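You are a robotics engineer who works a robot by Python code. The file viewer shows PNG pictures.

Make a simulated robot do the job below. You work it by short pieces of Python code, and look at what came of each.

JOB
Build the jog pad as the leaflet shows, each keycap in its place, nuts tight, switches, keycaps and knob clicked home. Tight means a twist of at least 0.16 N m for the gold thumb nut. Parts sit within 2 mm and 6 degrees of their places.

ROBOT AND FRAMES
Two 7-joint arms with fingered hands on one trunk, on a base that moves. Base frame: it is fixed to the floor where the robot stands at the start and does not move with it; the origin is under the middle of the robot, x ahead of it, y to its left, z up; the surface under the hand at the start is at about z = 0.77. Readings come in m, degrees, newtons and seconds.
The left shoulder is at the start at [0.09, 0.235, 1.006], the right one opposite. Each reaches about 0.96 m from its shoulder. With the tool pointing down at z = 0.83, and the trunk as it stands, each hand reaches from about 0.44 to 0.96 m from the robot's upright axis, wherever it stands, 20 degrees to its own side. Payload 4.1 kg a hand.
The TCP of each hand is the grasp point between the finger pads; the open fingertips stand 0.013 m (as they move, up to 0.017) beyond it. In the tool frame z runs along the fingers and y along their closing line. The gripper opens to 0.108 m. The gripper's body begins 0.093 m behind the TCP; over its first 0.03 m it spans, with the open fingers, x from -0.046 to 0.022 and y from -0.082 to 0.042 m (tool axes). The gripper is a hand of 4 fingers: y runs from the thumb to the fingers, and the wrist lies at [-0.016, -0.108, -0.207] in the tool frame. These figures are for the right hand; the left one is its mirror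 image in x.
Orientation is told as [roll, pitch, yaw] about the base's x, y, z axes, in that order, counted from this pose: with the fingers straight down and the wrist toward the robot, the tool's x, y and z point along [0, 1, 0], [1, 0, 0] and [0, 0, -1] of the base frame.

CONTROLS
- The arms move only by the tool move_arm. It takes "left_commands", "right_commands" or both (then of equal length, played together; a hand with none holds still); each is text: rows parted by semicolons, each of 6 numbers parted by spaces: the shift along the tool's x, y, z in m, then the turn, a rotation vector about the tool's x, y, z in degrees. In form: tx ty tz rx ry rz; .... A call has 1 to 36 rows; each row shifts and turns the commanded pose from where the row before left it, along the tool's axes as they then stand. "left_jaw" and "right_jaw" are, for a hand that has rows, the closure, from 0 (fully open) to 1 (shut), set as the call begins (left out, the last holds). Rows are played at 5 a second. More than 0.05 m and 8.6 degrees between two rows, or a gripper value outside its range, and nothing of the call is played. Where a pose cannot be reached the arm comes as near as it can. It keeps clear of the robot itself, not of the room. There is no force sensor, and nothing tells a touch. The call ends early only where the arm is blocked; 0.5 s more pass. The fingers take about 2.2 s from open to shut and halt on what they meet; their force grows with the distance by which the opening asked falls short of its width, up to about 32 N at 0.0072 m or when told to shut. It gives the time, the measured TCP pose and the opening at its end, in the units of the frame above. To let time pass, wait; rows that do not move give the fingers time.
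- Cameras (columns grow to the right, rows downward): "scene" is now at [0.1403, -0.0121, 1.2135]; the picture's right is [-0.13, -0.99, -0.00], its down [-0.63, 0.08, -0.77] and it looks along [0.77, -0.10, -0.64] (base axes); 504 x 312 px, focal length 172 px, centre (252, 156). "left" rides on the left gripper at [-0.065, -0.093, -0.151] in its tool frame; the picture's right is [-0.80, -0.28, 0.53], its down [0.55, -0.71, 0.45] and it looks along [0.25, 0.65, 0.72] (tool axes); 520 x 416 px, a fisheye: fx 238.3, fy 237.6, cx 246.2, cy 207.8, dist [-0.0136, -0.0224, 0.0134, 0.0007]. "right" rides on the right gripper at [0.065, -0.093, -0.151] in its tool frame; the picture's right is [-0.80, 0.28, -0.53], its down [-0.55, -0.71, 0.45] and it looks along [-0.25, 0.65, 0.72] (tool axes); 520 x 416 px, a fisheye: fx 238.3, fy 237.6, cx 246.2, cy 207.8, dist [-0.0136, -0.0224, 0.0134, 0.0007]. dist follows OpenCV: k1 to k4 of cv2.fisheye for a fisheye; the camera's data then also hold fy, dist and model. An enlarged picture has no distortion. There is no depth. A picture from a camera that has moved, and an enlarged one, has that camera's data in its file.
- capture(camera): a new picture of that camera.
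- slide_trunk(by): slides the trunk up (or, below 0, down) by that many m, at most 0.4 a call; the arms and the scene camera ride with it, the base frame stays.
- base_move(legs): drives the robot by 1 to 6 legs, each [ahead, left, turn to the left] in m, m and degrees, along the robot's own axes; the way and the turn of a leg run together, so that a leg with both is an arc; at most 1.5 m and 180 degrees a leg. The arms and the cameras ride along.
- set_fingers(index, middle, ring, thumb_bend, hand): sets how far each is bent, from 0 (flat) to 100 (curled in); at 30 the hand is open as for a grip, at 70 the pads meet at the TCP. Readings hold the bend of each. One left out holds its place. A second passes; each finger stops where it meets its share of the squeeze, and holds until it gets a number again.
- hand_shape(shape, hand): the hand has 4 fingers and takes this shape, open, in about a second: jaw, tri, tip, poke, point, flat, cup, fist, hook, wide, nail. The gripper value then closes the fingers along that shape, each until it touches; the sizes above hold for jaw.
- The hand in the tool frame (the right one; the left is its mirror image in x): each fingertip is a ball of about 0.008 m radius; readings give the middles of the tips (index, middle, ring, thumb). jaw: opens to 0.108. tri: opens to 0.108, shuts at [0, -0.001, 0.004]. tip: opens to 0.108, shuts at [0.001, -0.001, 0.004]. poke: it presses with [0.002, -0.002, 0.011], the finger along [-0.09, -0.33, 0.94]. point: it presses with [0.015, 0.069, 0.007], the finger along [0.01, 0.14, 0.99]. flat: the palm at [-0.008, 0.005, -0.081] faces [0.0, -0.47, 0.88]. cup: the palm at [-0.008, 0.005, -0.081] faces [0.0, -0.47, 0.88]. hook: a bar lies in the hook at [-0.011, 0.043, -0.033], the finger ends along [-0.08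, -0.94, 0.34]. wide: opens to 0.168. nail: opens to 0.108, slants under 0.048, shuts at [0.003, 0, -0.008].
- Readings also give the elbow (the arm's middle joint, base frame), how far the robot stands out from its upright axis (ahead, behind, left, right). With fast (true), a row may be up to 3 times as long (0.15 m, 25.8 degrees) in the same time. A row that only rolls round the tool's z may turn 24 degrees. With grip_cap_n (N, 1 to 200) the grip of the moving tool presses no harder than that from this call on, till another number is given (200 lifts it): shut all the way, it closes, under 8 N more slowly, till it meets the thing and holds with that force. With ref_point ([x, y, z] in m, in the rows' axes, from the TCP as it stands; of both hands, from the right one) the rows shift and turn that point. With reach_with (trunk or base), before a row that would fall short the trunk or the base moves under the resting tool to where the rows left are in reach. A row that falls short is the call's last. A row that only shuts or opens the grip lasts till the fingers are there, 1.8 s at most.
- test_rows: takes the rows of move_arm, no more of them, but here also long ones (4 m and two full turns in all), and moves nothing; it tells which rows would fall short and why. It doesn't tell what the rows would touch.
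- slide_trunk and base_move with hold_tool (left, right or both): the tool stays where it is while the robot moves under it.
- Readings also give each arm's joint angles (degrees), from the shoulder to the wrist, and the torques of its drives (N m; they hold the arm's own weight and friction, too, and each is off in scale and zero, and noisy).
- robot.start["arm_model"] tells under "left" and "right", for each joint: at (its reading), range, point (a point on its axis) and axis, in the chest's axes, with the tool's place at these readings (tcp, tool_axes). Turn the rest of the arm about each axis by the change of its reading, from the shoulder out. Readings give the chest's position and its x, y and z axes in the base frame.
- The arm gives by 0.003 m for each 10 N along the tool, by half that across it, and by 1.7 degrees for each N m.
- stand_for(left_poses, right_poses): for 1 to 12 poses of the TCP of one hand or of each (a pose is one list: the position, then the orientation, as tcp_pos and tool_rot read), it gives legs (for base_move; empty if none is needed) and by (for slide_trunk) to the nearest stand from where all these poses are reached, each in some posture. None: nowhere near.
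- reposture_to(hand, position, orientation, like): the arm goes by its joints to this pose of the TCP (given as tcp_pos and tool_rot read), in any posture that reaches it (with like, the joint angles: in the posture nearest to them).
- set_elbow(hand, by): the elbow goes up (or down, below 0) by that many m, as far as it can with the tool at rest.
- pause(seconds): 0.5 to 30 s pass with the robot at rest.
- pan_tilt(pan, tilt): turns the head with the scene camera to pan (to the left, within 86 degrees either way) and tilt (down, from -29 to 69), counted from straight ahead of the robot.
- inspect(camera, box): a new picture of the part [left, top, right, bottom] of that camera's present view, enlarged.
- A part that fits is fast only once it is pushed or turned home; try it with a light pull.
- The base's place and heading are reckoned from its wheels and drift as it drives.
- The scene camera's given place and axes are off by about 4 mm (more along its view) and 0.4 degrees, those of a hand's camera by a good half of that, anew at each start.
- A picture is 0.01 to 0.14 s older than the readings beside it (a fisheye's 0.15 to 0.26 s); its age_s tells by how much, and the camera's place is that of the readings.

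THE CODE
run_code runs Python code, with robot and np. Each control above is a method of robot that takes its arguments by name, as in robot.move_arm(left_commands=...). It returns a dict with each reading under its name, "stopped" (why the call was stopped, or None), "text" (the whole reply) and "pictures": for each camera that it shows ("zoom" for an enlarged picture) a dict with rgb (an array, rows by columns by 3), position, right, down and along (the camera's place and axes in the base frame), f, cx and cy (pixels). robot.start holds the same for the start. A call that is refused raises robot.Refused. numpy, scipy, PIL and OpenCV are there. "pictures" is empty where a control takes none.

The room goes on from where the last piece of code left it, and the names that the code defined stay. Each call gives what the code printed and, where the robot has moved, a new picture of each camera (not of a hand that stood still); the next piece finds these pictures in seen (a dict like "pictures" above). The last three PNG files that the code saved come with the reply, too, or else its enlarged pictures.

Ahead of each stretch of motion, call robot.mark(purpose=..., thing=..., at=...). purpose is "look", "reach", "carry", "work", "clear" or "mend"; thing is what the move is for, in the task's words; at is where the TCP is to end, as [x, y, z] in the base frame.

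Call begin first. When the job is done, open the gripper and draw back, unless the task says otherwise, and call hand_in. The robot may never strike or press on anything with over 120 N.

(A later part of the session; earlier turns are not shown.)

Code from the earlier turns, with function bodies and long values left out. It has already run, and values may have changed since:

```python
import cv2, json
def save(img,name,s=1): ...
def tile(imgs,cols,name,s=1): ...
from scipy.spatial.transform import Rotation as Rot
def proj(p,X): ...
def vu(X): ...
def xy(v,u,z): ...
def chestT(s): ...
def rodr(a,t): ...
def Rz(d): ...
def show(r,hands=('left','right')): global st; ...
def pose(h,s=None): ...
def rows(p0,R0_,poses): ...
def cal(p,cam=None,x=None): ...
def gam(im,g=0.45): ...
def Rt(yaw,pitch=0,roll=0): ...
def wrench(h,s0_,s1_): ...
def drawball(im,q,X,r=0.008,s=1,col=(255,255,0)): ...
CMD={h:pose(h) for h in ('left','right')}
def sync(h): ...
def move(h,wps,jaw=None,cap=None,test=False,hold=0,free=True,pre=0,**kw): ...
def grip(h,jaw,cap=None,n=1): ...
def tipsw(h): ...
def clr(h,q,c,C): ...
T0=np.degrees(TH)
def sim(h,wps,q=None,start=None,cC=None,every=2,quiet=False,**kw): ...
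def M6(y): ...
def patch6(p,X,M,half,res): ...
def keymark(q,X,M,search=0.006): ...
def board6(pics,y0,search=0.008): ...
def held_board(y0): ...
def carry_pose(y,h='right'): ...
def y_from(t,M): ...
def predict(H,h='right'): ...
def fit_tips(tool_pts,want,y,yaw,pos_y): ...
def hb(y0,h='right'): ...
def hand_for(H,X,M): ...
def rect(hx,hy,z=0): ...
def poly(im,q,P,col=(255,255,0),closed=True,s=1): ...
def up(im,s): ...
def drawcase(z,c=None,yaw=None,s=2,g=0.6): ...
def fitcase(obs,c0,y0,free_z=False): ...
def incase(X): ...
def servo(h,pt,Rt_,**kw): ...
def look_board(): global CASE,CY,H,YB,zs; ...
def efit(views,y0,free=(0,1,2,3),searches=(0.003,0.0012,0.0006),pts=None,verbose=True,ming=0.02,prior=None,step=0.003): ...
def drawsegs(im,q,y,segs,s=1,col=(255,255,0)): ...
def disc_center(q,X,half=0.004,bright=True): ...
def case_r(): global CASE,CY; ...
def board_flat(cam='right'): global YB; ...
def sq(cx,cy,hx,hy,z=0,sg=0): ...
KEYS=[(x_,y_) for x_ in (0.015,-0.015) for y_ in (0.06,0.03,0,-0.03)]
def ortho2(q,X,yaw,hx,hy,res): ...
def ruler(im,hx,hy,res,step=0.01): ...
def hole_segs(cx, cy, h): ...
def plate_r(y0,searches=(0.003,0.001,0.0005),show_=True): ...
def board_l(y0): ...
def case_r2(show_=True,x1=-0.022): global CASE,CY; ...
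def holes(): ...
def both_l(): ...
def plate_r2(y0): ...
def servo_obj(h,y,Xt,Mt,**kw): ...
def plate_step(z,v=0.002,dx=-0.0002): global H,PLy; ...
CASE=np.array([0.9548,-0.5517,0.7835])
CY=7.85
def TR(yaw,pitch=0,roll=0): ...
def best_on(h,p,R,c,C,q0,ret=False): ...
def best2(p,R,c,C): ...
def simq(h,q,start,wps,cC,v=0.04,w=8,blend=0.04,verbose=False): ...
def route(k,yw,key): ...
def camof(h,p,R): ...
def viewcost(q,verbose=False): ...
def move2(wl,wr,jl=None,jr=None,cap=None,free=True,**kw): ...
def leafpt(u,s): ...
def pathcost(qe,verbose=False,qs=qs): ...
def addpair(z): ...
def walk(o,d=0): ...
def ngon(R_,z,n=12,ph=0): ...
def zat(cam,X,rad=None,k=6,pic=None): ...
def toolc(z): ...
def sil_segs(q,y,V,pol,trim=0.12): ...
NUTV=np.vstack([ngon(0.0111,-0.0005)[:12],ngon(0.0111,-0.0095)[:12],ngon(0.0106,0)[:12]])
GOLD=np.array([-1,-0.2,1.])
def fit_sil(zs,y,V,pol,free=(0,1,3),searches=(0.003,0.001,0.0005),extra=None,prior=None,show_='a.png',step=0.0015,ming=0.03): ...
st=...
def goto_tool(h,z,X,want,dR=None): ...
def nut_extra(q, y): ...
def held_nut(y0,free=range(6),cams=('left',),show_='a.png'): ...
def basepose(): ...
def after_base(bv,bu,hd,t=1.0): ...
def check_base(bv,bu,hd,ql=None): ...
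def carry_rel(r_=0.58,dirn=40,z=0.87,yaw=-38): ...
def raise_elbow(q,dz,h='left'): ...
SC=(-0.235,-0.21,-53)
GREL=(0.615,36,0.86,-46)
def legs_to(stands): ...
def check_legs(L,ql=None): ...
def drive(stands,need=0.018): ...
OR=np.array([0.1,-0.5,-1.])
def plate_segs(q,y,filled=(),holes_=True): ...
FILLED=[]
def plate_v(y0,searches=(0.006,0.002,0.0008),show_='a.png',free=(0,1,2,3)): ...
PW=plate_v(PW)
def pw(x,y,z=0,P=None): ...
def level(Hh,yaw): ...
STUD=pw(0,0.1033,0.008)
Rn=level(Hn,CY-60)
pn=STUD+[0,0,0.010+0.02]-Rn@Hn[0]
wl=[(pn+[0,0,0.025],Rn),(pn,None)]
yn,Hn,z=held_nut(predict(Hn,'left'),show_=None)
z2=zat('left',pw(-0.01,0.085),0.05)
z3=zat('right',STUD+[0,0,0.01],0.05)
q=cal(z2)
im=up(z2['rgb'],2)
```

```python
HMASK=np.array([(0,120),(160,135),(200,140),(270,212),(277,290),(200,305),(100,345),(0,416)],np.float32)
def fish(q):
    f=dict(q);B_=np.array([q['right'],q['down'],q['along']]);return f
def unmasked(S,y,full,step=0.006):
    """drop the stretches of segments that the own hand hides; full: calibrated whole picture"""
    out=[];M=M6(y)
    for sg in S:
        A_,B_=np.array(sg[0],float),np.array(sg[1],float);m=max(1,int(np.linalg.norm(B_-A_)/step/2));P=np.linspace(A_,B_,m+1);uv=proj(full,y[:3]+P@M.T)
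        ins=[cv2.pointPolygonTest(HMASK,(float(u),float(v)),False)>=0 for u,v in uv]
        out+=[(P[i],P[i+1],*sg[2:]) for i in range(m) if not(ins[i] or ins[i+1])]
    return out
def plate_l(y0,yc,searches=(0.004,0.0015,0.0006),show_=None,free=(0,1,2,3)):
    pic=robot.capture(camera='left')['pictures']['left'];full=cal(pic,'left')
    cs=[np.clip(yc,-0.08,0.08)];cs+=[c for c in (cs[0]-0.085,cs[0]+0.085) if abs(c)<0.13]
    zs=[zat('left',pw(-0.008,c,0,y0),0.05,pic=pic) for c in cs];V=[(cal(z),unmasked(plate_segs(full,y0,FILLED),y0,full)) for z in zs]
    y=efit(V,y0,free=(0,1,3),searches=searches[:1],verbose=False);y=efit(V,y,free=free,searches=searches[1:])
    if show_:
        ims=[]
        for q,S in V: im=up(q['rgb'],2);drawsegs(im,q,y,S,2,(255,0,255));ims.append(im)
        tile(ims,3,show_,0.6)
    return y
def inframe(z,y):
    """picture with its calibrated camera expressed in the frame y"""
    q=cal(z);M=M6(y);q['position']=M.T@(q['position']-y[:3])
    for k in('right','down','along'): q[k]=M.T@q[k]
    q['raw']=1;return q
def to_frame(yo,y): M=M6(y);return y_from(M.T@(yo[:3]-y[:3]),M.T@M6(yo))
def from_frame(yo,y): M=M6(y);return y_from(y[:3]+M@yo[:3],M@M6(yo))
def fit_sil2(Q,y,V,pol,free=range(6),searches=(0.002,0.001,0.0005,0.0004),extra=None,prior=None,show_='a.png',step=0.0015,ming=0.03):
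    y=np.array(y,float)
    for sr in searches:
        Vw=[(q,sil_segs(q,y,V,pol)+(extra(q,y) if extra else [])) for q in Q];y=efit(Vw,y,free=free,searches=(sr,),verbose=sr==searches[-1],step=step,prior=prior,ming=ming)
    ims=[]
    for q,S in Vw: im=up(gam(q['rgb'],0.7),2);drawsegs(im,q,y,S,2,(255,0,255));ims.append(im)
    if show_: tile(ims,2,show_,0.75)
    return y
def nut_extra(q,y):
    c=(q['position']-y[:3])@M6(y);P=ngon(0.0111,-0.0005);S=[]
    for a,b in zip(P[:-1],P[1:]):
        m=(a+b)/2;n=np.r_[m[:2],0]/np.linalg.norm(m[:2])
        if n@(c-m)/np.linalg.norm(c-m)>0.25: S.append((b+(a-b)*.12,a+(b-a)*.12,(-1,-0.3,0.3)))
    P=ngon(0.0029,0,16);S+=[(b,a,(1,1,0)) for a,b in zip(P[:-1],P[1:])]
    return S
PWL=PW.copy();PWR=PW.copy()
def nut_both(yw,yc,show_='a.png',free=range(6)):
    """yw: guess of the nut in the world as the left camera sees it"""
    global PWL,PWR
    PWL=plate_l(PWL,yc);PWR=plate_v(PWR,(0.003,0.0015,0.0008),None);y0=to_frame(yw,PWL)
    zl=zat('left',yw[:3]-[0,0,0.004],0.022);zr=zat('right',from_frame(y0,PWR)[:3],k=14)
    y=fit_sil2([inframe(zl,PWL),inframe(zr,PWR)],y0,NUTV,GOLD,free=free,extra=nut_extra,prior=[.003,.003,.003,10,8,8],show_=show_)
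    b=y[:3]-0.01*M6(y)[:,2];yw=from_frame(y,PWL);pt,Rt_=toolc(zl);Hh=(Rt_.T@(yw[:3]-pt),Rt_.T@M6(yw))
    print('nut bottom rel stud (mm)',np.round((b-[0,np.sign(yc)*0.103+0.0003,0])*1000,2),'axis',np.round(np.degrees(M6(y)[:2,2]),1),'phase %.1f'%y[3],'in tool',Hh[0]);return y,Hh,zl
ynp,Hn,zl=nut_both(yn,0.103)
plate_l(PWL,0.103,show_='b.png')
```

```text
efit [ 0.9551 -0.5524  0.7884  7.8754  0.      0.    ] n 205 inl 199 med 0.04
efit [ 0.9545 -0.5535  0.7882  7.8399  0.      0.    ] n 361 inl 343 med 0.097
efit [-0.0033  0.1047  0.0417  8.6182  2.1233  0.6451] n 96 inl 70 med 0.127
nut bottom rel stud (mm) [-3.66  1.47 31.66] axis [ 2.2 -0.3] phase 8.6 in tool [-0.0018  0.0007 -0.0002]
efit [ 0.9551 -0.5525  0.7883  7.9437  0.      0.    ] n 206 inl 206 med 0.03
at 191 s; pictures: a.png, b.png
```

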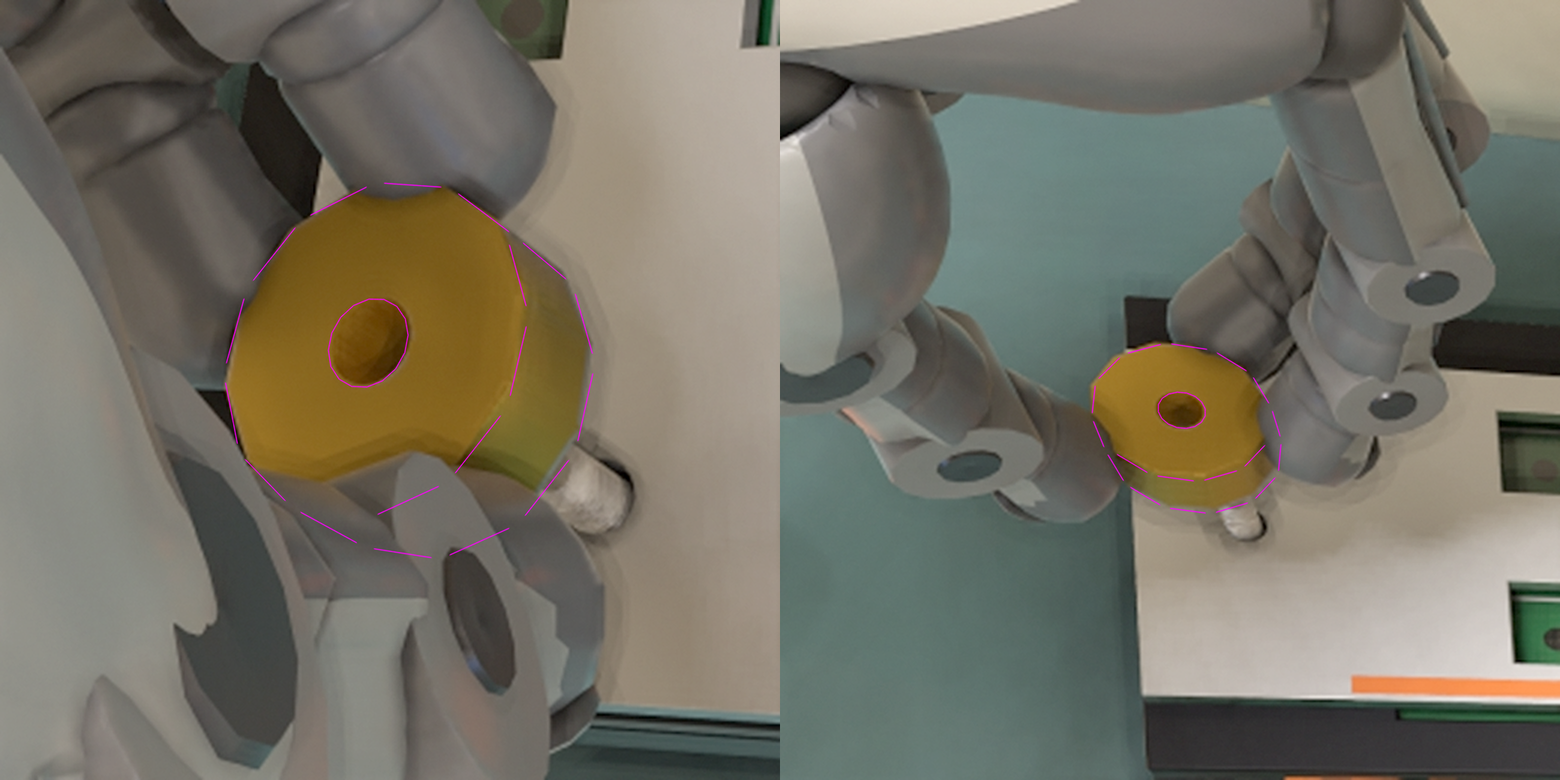

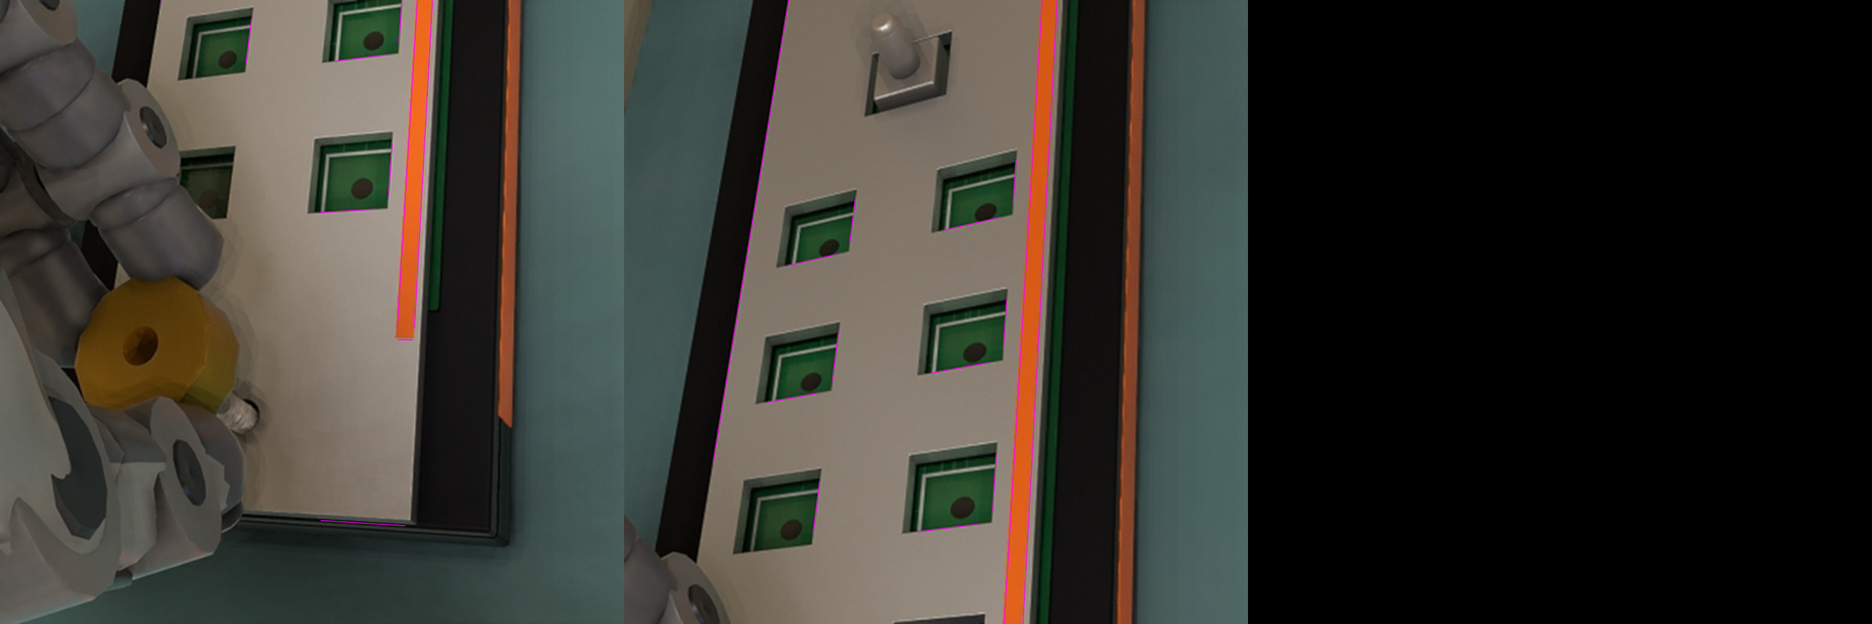

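```python
NUTV=np.vstack([ngon(0.011,-0.0005)[:12],ngon(0.011,-0.0095)[:12],ngon(0.0105,0)[:12]])
def nut_extra(q,y):
    c=(q['position']-y[:3])@M6(y);P=ngon(0.011,-0.0005);S=[]
    for a,b in zip(P[:-1],P[1:]):
        m=(a+b)/2;n=np.r_[m[:2],0]/np.linalg.norm(m[:2])
        if n@(c-m)/np.linalg.norm(c-m)>0.25: S.append((b+(a-b)*.12,a+(b-a)*.12,(-1,-0.3,0.3)))
    P=ngon(0.0028,-0.0003,16);S+=[(b,a,(1,1,0)) for a,b in zip(P[:-1],P[1:])]
    return S
ynp,Hn,zl=nut_both(from_frame(ynp,PWL),0.103,None)
def place_cmd(yp,Xt,dyaw=0,tilt=True,off=(0,0,0),Pf=None):
    """command that takes the held thing (pose yp in the plate frame) so its point 'off' lies at Xt, axis upright"""
    Pf=PWL if Pf is None else Pf;M=M6(Pf);yw=from_frame(yp,Pf);a=M6(yw)[:,2];ax=np.cross(a,[0,0,1.])
    dR=Rz(dyaw)@(Rot.from_rotvec(ax).as_matrix() if tilt else np.eye(3));X0=yw[:3]+M6(yw)@off;X1=Pf[:3]+M@Xt
    pt,_=toolc(zl);pc_,Rc_=CMD['left'];return pc_+(X1+dR@(pt-X0))-pt,dR@Rc_
r=move('left',[place_cmd(ynp,[0,0.1033,0.0105],off=(0,0,-0.01))],v=0.007,free=False)
ynp,Hn,zl=nut_both(predict(Hn,'left'),0.103)
```

```text
efit [ 0.9551 -0.5525  0.7883  7.9437  0.      0.    ] n 206 inl 206 med 0.03
efit [ 0.9545 -0.5535  0.7882  7.8383  0.      0.    ] n 365 inl 347 med 0.096
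efit [-0.0034  0.1049  0.0422 11.8555  1.8857  2.3502] n 91 inl 70 med 0.094
nut bottom rel stud (mm) [-3.84  1.94 32.26] axis [ 2.3 -1.9] phase 11.9 in tool [-0.002   0.0005 -0.0007]
t 193.0 stopped None base [0.2773, -0.2338, -47.2] chest [0.2833, -0.2333, 1.2005]
left [0.9411, -0.4483, 0.8071] vu [ 0.4055 -0.4922  0.8071] [-1.4, -1.8, -52.3] w 0.016 q [30.8, 68.0, -56.9, 114.0, 27.9, -50.1, 63.8]
  rows 6 err mm [-1.2  0.2 -0.3] deg [ 0.04  0.08 -0.12] [64.0, 65.0, 100.0, 64.0]
efit [ 0.955  -0.5522  0.7882  7.9016  0.      0.    ] n 218 inl 218 med 0.025
efit [ 0.9546 -0.5533  0.7871  7.9005  0.      0.    ] n 362 inl 325 med 0.097
efit [ 0.      0.1025  0.0209 15.0064  0.4934 -0.2156] n 97 inl 71 med 0.091
nut bottom rel stud (mm) [-0.06 -0.86 10.85] axis [0.4 0.3] phase 15.0 in tool [-0.0018  0.0008 -0.0004]
at 193 s; pictures: scene, left, a.png
```

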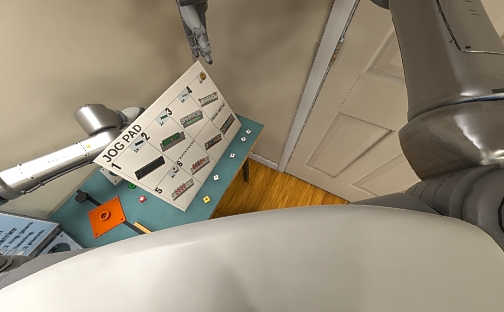

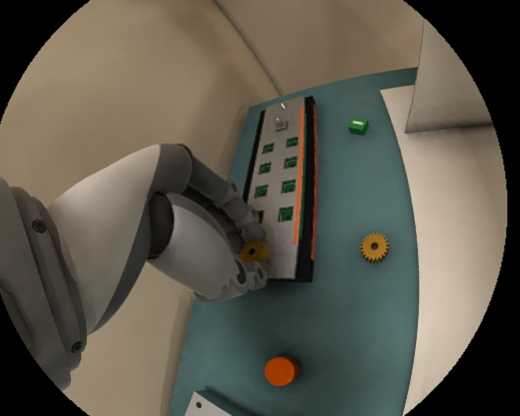

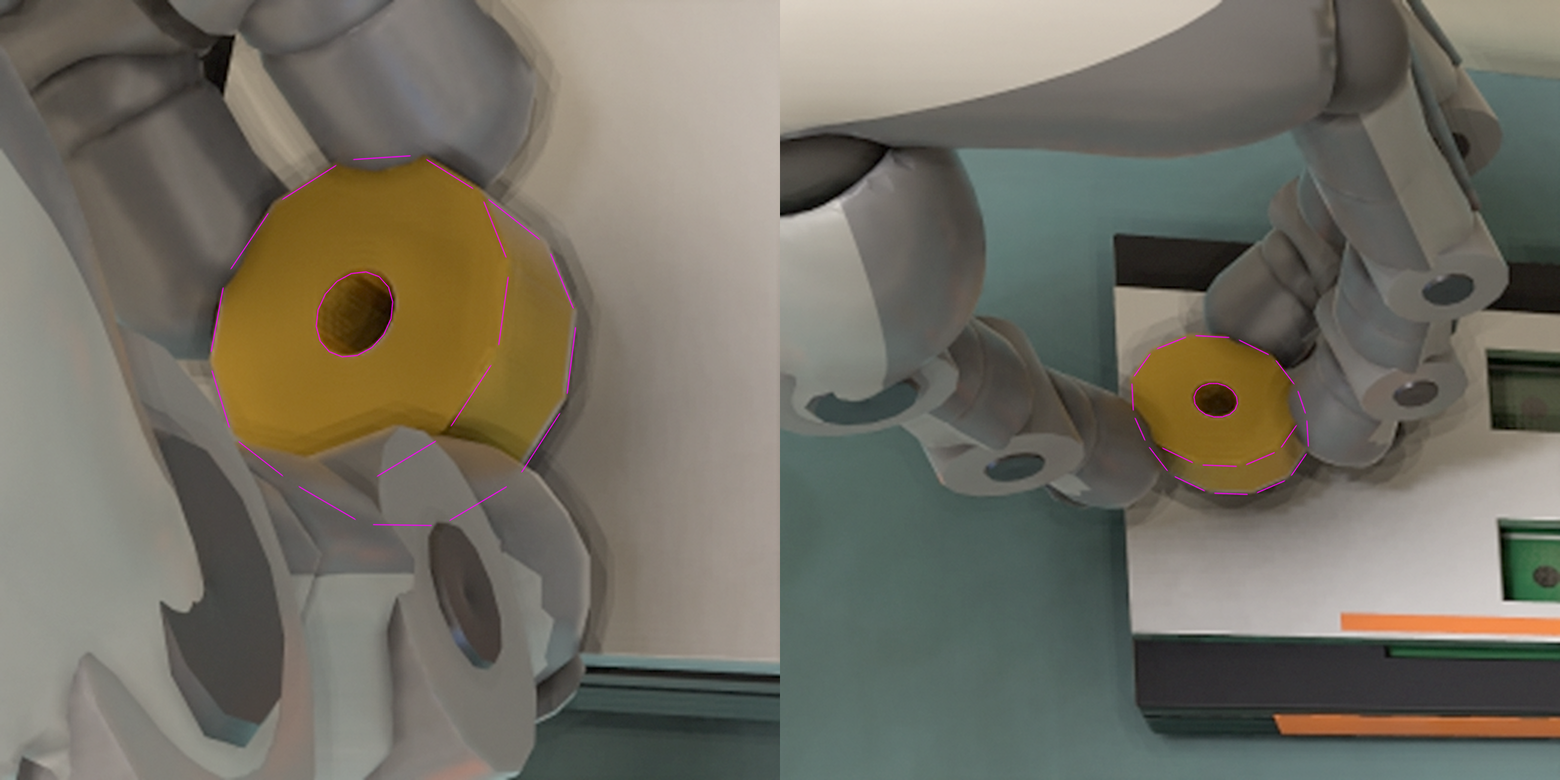

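```python
tq0=st
r=move('left',[place_cmd(ynp,[0,0.1033,0.0045],tilt=False,off=(0,0,-0.01))],v=0.002,free=False)
print(wrench('left',tq0,st)[0],wrench('left',tq0,st)[2])
ynp,Hn,zl=nut_both(predict(Hn,'left'),0.103)
```

```text
t 194.7 stopped None base [0.2773, -0.2338, -47.2] chest [0.2831, -0.2332, 1.2005]
left [0.9423, -0.4477, 0.8017] vu [ 0.4068 -0.4917  0.8017] [-1.4, -1.9, -52.3] w 0.0145 q [30.3, 67.6, -56.9, 113.5, 27.4, -49.7, 63.8]
  rows 6 err mm [ 0.1 -0.1  0.7] deg [-0.04  0.02 -0.12] [64.0, 65.0, 100.0, 65.0]
[-0.74 -0.85 -1.47 -0.59  0.43 -0.08 -0.01] [ 0.6869 -1.6533 -3.6824]
efit [ 0.9542 -0.553   0.7882  7.8592  0.      0.    ] n 214 inl 212 med 0.022
efit [ 0.9547 -0.5532  0.7881  7.7413  0.      0.    ] n 357 inl 342 med 0.099
efit [-0.      0.1033  0.0164 12.9496 -2.2386  0.4892] n 95 inl 75 med 0.09
nut bottom rel stud (mm) [0.33 0.16 6.43] axis [-2.1 -1. ] phase 12.9 in tool [-0.0018  0.0008 -0.0011]
at 195 s; pictures: scene, left, a.png
```

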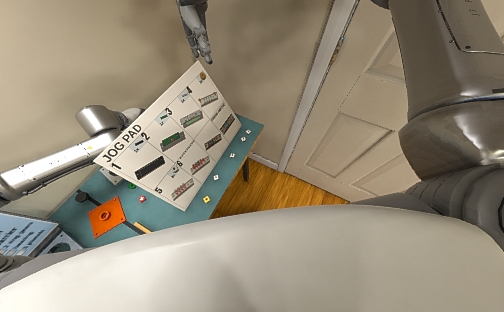

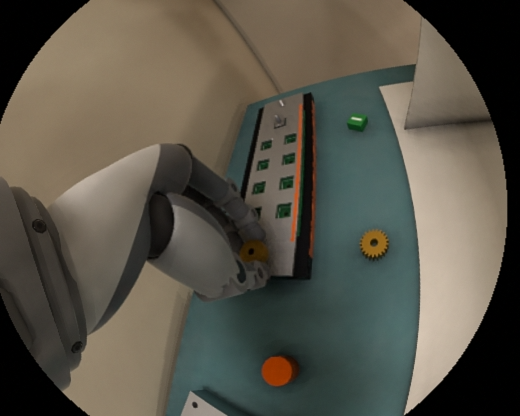

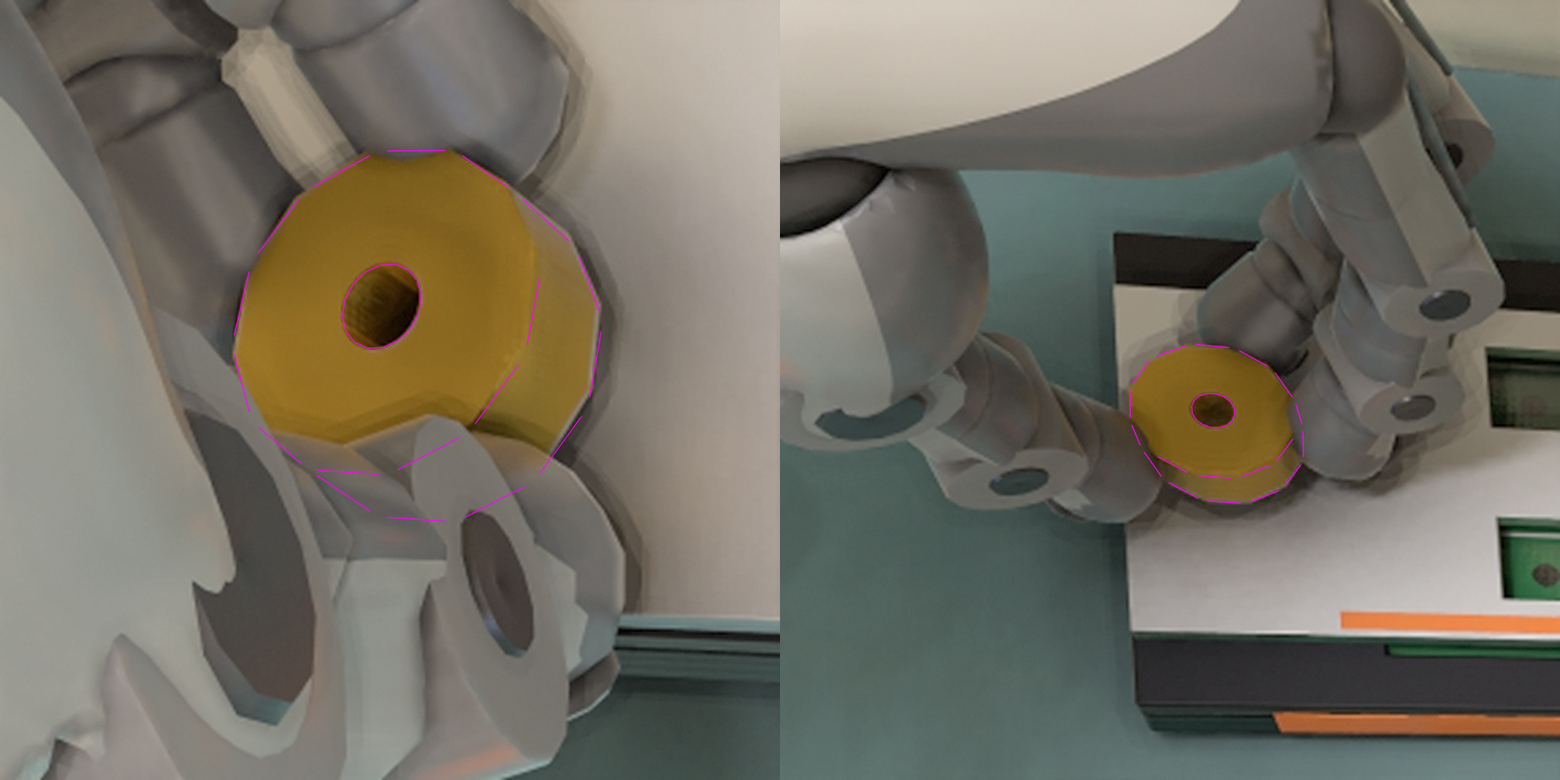

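```python
def turn_cmd(axis_tool,dyaw,dz=0):
    pc_,Rc_=CMD['left'];X=pc_+Rc_@axis_tool;return X+Rz(dyaw)@(pc_-X)+[0,0,dz],Rz(dyaw)@Rc_
w_=[turn_cmd(Hn[0],-22.5,-0.0002),turn_cmd(Hn[0],-45,-0.0004)];sim('left',w_,w=5,blend=0,every=3)
robot.mark(purpose='work',thing='gold thumb nut',at=[float(x) for x in w_[-1][0]])
r=move('left',w_,w=5,blend=0,free=False)
ynp,Hn,zl=nut_both(predict(Hn,'left'),0.103)
```

```text
0 [ 0.407 -0.492  0.801] [ 31  68 -57 113  28 -49  62] ((0.059, 'chart'), (0.082, 'leaf'), (0.026, 'back')) 
3 [ 0.407 -0.492  0.801] [ 34  71 -62 112  37 -38  48] ((0.056, 'chart'), (0.067, 'back'), (0.034, 'back')) 
6 [ 0.407 -0.492  0.801] [ 42  74 -70 109  53 -29  28] ((0.052, 'chart'), (0.043, 'back'), (0.046, 'back')) 
9 [ 0.407 -0.493  0.801] [ 52  75 -79 106  80 -24  -2] ((0.049, 'back'), (0.021, 'back'), (0.03, 'back')) 
11 [ 0.407 -0.493  0.801] [ 54  74 -79 105  90 -25 -14] ((0.046, 'back'), (0.011, 'back'), (0.024, 'back')) 
rows 12 worst (0.011, 'back', 1, 11) end [ 54  74 -79 105  90 -25 -14] 
t 197.6 stopped None base [0.2773, -0.2338, -47.2] chest [0.2836, -0.2334, 1.2002]
left [0.9417, -0.4475, 0.8021] vu [ 0.4062 -0.4915  0.8021] [-1.3, -1.9, -96.9] w 0.0144 q [54.0, 74.6, -79.3, 104.6, 89.9, -25.0, -14.2]
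  rows 12 err mm [-1.4  1.3  1.5] deg [-0.02 -0.06  0.28] [64.0, 65.0, 100.0, 65.0]
Traceback (most recent call last):
  File "code151", line 48, in nut_both
    PWL=plate_l(PWL,yc);PWR=plate_v(PWR,(0.003,0.0015,0.0008),None);y0=to_frame(yw,PWL)
  File "code151", line 16, in plate_l
    y=efit(V,y0,free=(0,1,3),searches=searches[:1],verbose=False);y=efit(V,y,free=free,searches=searches[1:])
                                                                    ~~~~^^^^^^^^^^^^^^^^^^^^^^^^^^^^^^^^^^^^^
  File "code96", line 29, in efit
    s_=least_squares(f,y[free],loss='cauchy',f_scale=max(0.12,sr*200),x_scale=np.array([1e-3]*3+[1]*3)[free]);y[free]=s_.x
  File "code96", line 28, in f
    return np.concatenate(o)
           ~~~~~~~~~~~~~~^^^
ValueError: need at least one array to concatenate
at 198 s; pictures: scene, left, 1023_zoom.png, 1024_zoom.png
```

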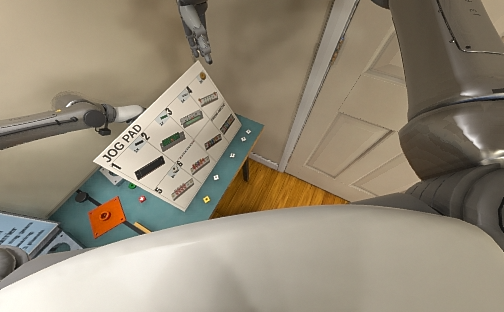

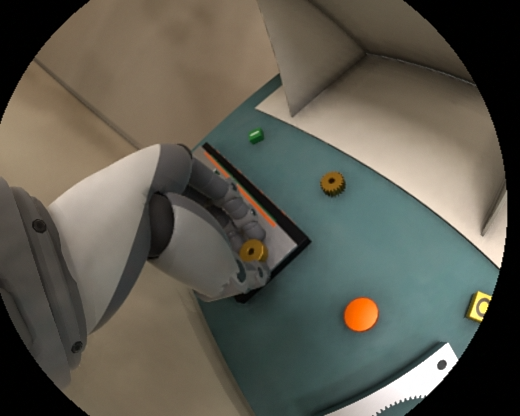

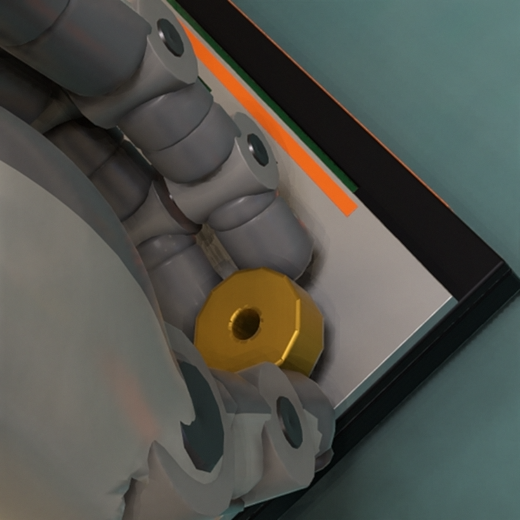

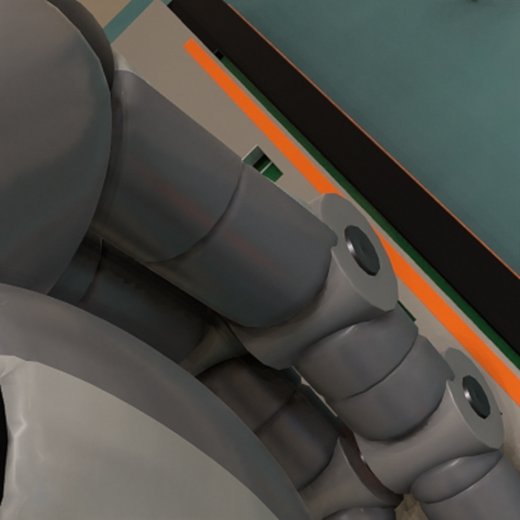

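```python
def nut_v(yc,z0,ph=None,show_='a.png',xyfree=False):
    global PWR
    PWR=plate_v(PWR,(0.003,0.0015,0.0008),None);zr=zat('right',pw(0,yc,z0,PWR),k=16);q=inframe(zr,PWR);best=None
    for p_ in ((0,10,20) if ph is None else (ph,)):
        y=np.array([0,yc,z0,p_,0,0.])
        for sr in (0.002,0.001,0.0005,0.0004):
            S=sil_segs(q,y,NUTV,GOLD)+nut_extra(q,y);y=efit([(q,S)],y,free=(1,2,3),searches=(sr,),verbose=False,step=0.0012,ming=0.03)
        print('  nut gap %.2f mm  y %.2f phase %.1f'%((y[2]-0.01)*1000,(y[1]-yc)*1000,y[3]%30))
    im=up(gam(q['rgb'],0.7),2);drawsegs(im,q,y,S,2,(255,0,255))
    if show_: save(im,show_,0.8)
    return y
ynp=nut_v(0.1033,0.0164)
print(wrench('left',tq0,st)[0])
```

```text
efit [ 0.9547 -0.5531  0.788   7.8524  0.      0.    ] n 357 inl 347 med 0.099
  nut gap 6.71 mm  y 0.19 phase 9.1
  nut gap 6.71 mm  y 0.19 phase 9.1
  nut gap 6.71 mm  y 0.18 phase 9.1
[ 2.04 -3.25 -1.06 -2.52  0.64  0.07  0.07]
at 198 s; pictures: a.png
```

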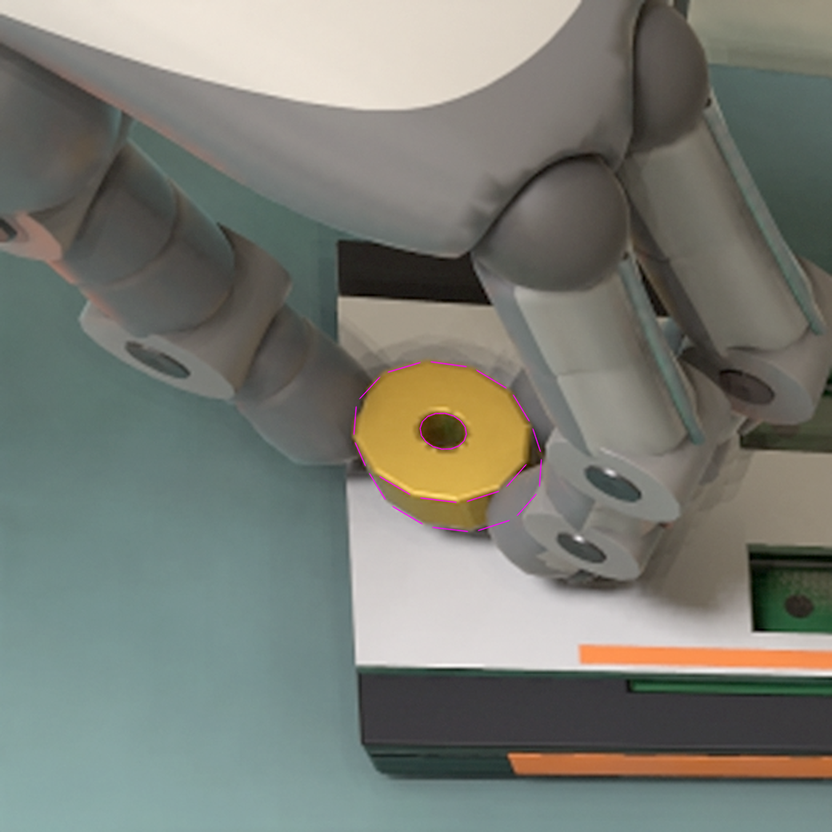

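```python
tq1=st
r=move('left',[(CMD['left'][0]+[0,0,0.0035],None)],v=0.002,free=False);print(r['left_fingertips'])
print(wrench('left',tq1,st)[0],wrench('left',tq1,st)[2])
ynp=nut_v(0.1033,0.0175)
```

```text
t 198.9 stopped None base [0.2773, -0.2338, -47.2] chest [0.2839, -0.2329, 1.2009]
left [0.9442, -0.4489, 0.8032] vu [ 0.4086 -0.4931  0.8032] [-1.4, -1.8, -96.9] w 0.014 q [54.0, 74.7, -79.1, 104.6, 90.4, -25.2, -14.5]
  rows 4 err mm [ 1.1 -0.1 -0.9] deg [0.09 0.03 0.28] [63.0, 65.0, 100.0, 66.0]
[[-0.0108, 0.0161, 0.0039], [0.0089, 0.0148, 0.0041], [0.0263, -0.006, -0.0692], [0.0, -0.0152, 0.0033]]
[ 2.22  2.15  2.43 -0.78 -0.32  0.57 -0.11] [1.8544 0.7596 4.9275]
efit [ 0.9547 -0.5534  0.7879  7.8507  0.      0.    ] n 353 inl 343 med 0.091
  nut gap 6.84 mm  y 0.20 phase 2.8
  nut gap 6.80 mm  y 0.20 phase 7.2
  nut gap 6.83 mm  y 0.20 phase 2.3
at 199 s; pictures: scene, a.png
```

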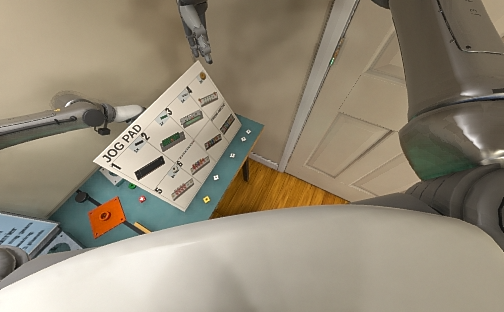

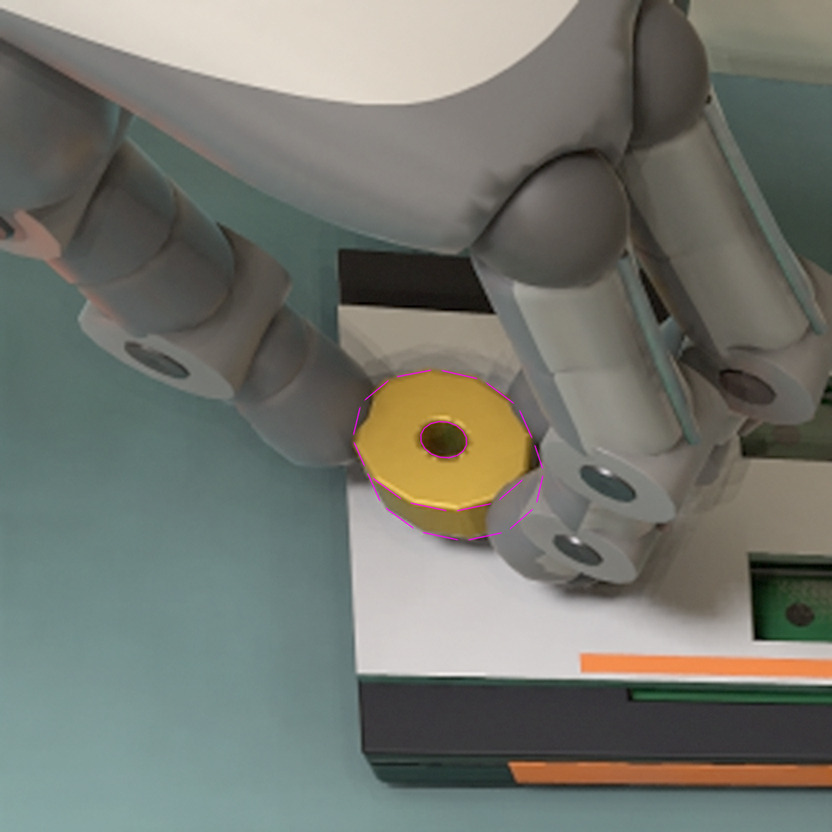

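```python
r=grip('left',0.70,6)
tl=np.array(r['left_fingertips']);ynp=nut_v(0.1033,0.0168,show_=None)
Rs=Rt(CY-86)@rodr(np.array([0,1.,0]),np.radians(9))
if (Rs@tl[0])[2]>(Rs@tl[1])[2]: Rs=Rt(CY-86)@rodr(np.array([0,1.,0]),np.radians(-9))
IDX=np.array([-0.0094,0.0235,0.0043]);print(tl@Rs.T)
PW=(PWL+PWR)/2;PW[2]=0.7882
def crank(ang,z,yc,r0=0.007): return pw(r0*np.cos(np.radians(ang)),yc+r0*np.sin(np.radians(ang)),z)-Rs@IDX
w_=[(CMD['left'][0]+[0,0,0.014],None),(crank(-90,0.0168+0.0065+0.004,0.1033),Rs)];sim('left',w_,v=0.012,w=5,blend=0.008)
robot.mark(purpose='reach',thing='gold thumb nut',at=[float(x) for x in w_[-1][0]])
r=move('left',w_,v=0.012,w=5,blend=0.008,free=False);print(r['left_fingertips'])
def tips_plate(P=None):
    P=PW if P is None else P;return (tipsw('left')-P[:3])@M6(P)
print(tips_plate())
def two_views(X,rad=0.03,k=12,name='a.png',balls=(),r_=0.0065):
    ims=[]
    for z in (zat('left',X,rad),zat('right',X,k=k)):
        im=up(gam(z['rgb'],0.7),2);q=cal(z)
        for w in balls: drawball(im,q,w,r_,s=2)
        ims.append(im)
    tile(ims,2,name,0.75)
two_views(pw(0,0.1033,0.017),balls=tipsw('left')[[0,1,3]])
```

```text
t 200.4 stopped None base [0.2773, -0.2338, -47.2] chest [0.2835, -0.2327, 1.2009]
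left [0.9439, -0.4494, 0.8038] vu [ 0.4082 -0.4936  0.8038] [-1.4, -1.9, -96.9] w 0.0299 q [54.1, 74.8, -79.0, 104.6, 90.6, -25.3, -14.6]
   [58.0, 58.0, 95.0, 60.0] [[-0.0091, 0.0238, 0.0038], [0.0087, 0.024, 0.004], [0.0266, -0.0079, -0.0602], [0.0022, -0.0242, 0.0033]]
efit [ 0.9548 -0.5534  0.7879  7.846   0.      0.    ] n 365 inl 351 med 0.098
  nut gap 6.79 mm  y 0.20 phase 1.8
  nut gap 6.77 mm  y 0.18 phase 6.9
  nut gap 6.81 mm  y 0.17 phase 7.6
[[-0.0033 -0.025  -0.0052]
 [ 0.014  -0.0216 -0.0026]
 [ 0.0149  0.0112  0.0636]
 [-0.0023  0.0242 -0.0029]]
0 [ 0.407 -0.493  0.806] [ 54  75 -80 106  84 -25  -8] ((0.047, 'back'), (0.018, 'back'), (0.028, 'back')) 
2 [ 0.408 -0.492  0.816] [ 50  76 -78 111  60 -27  17] ((0.056, 'chart'), (0.039, 'back'), (0.048, 'back')) 
4 [ 0.41  -0.483  0.82 ] [ 44  76 -72 114  42 -34  33] ((0.056, 'chart'), (0.062, 'back'), (0.049, 'back')) 
6 [ 0.411 -0.477  0.821] [ 41  76 -70 116  36 -38  39] ((0.057, 'chart'), (0.074, 'back'), (0.045, 'back')) 
rows 7 worst (0.018, 'back', 1, 0) end [ 41  76 -70 116  36 -38  39] 
t 202.2 stopped None base [0.2773, -0.2338, -47.2] chest [0.2827, -0.2327, 1.1997]
left [0.9448, -0.4335, 0.8211] vu [ 0.4107 -0.4779  0.8211] [9.1, -0.1, -78.2] w 0.0304 q [40.2, 75.8, -68.8, 115.5, 35.6, -37.8, 39.0]
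  rows 7 err mm [-0.1 -0.5 -0.1] deg [-0.08 -0.12 -0.05] [58.0, 58.0, 95.0, 59.0]
[[-0.0091, 0.0238, 0.0038], [0.0087, 0.024, 0.004], [0.0265, -0.007, -0.0595], [0.002, -0.0255, 0.0041]]
[[0.     0.0956 0.0278]
 [0.0176 0.0966 0.0304]
 [0.023  0.1282 0.0958]
 [0.0076 0.1455 0.0291]]
at 202 s; pictures: scene, left, a.png
```

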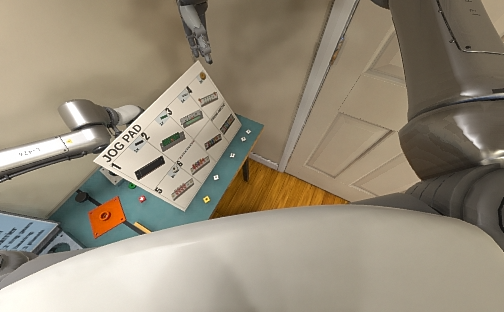

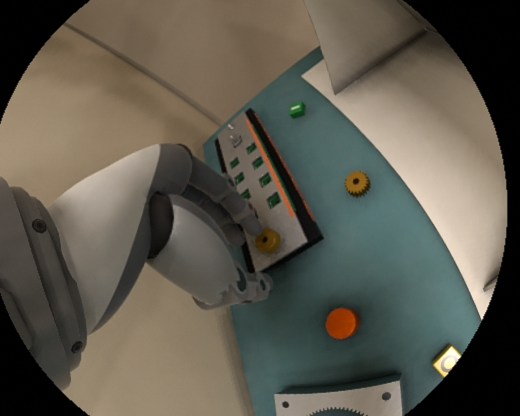

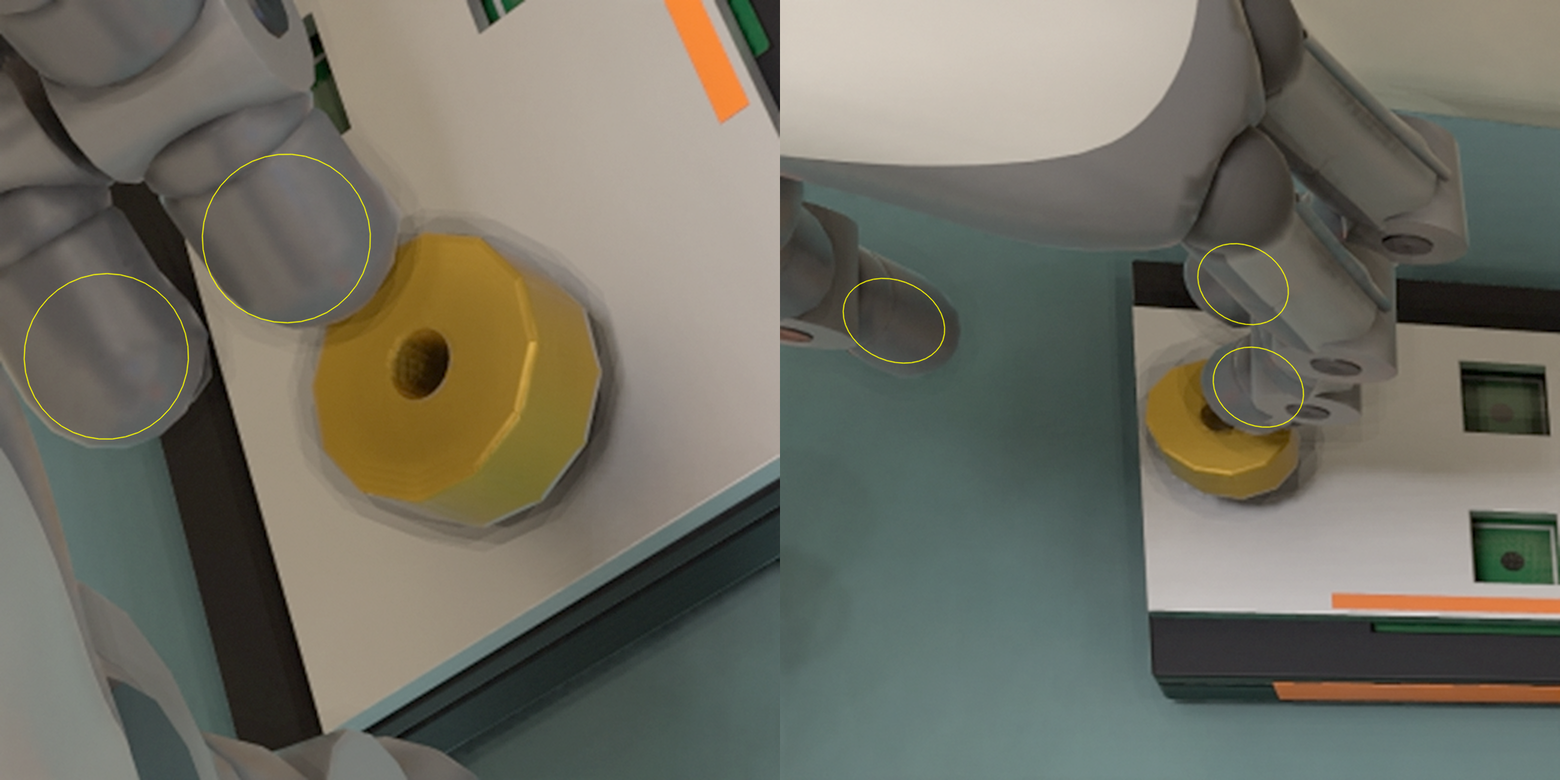

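```python
import inspect as _i
two_views(pw(0,0.1033,0.015),balls=tipsw('left'))
print(tips_plate())
```

```text
[[0.     0.0956 0.0278]
 [0.0176 0.0966 0.0304]
 [0.023  0.1282 0.0958]
 [0.0076 0.1455 0.0291]]
at 202 s; pictures: a.png
```

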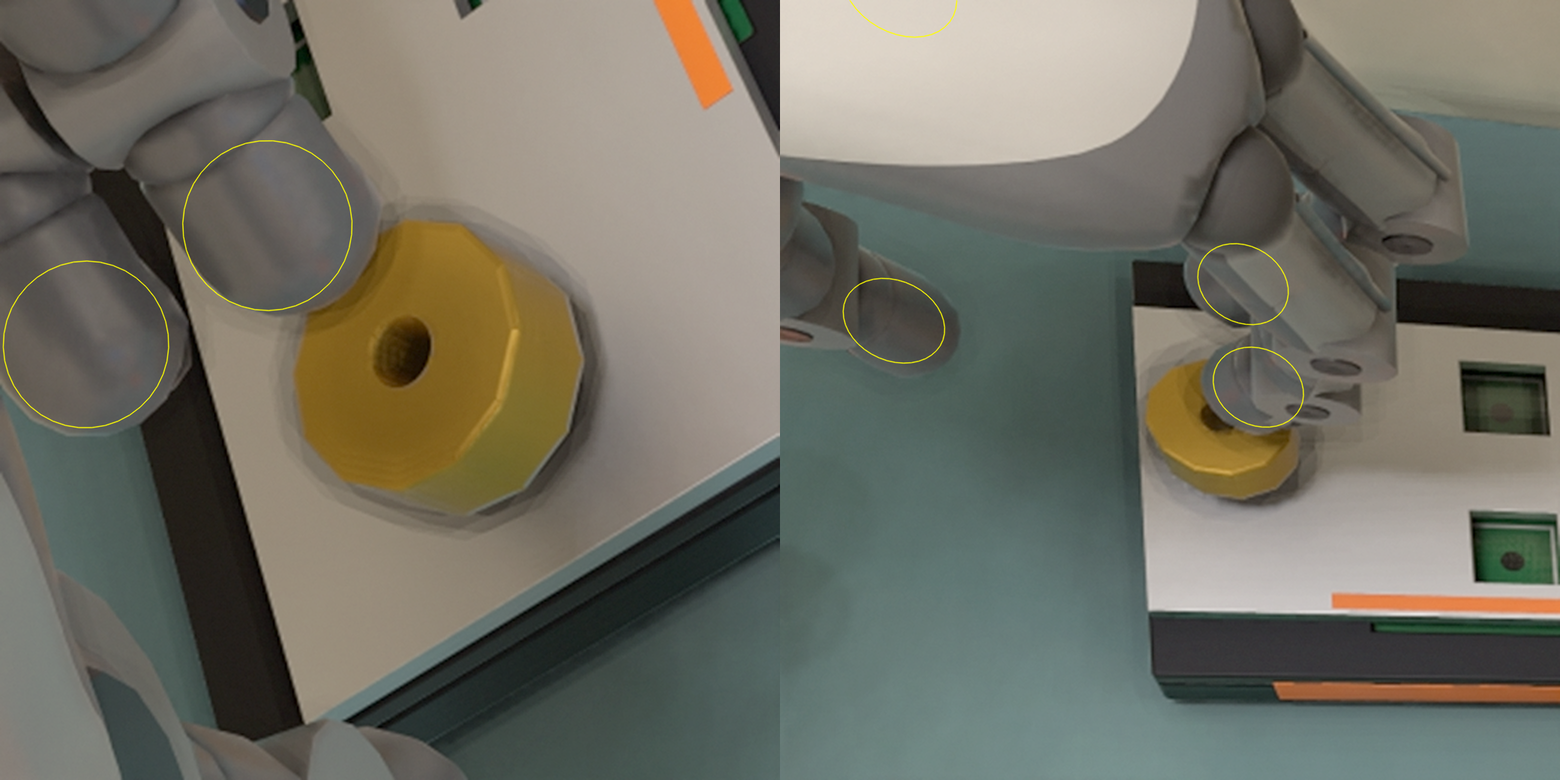

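```python
def play(h,ps,jaw=None,cap=None,free=False):
    p0,R0_=CMD[h];a={h+'_commands':rows(p0,R0_,ps)}
    if jaw is not None:a[h+'_jaw']=jaw
    if cap is not None:a['grip_cap_n']=cap
    r=show(robot.move_arm(**a),(h,));p,R=pose(h);CMD[h]=ps[-1]
    print('  rows',len(ps),'err mm',np.round((p-ps[-1][0])*1000,1),'deg',np.round(Rot.from_matrix(R@ps[-1][1].T).as_rotvec(degrees=True),2),r[h+'_bend'])
    if free or r['stopped']: sync(h)
    return r
print(CMD['left'][0],crank(-90,0.0278,0.1033-0.0007))
yc=0.1033-0.0007
robot.mark(purpose='work',thing='gold thumb nut',at=[float(x) for x in crank(-90,0.021,yc)])
zc=0.0225
ps=[(crank(-90,0.0250,yc),Rs),(crank(-90,zc,yc),Rs)]+[(crank(-90-a,zc-0.0007*a/360,yc),Rs) for a in np.arange(30,361,30)]
s0=st
play('left',ps)
print(tips_plate()[0],wrench('left',s0,st)[2])
yn=nut_v(0.1033,0.016,show_=None)
two_views(pw(0,0.1033,0.015),balls=tipsw('left'))
```

```text
[ 0.9449 -0.433   0.8212] [ 0.945  -0.4337  0.8217]
t 205.4 stopped None base [0.2773, -0.2338, -47.2] chest [0.2816, -0.233, 1.1969]
left [0.9442, -0.4343, 0.8178] vu [ 0.4101 -0.4786  0.8178] [9.1, -0.2, -78.2] w 0.0304 q [40.9, 75.9, -70.2, 115.3, 34.8, -37.0, 40.0]
  rows 14 err mm [-0.8 -0.6  2.1] deg [-0.18 -0.14 -0.05] [58.0, 58.0, 95.0, 59.0]
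[-0.0003  0.0943  0.023 ] [-1.4185 -2.2878 -5.2237]
efit [ 0.9545 -0.5533  0.7882  7.8403  0.      0.    ] n 365 inl 358 med 0.095
  nut gap 6.90 mm  y 0.19 phase 0.6
  nut gap 6.76 mm  y 0.20 phase 5.9
  nut gap 6.87 mm  y 0.13 phase 3.6
at 205 s; pictures: scene, left, a.png
```

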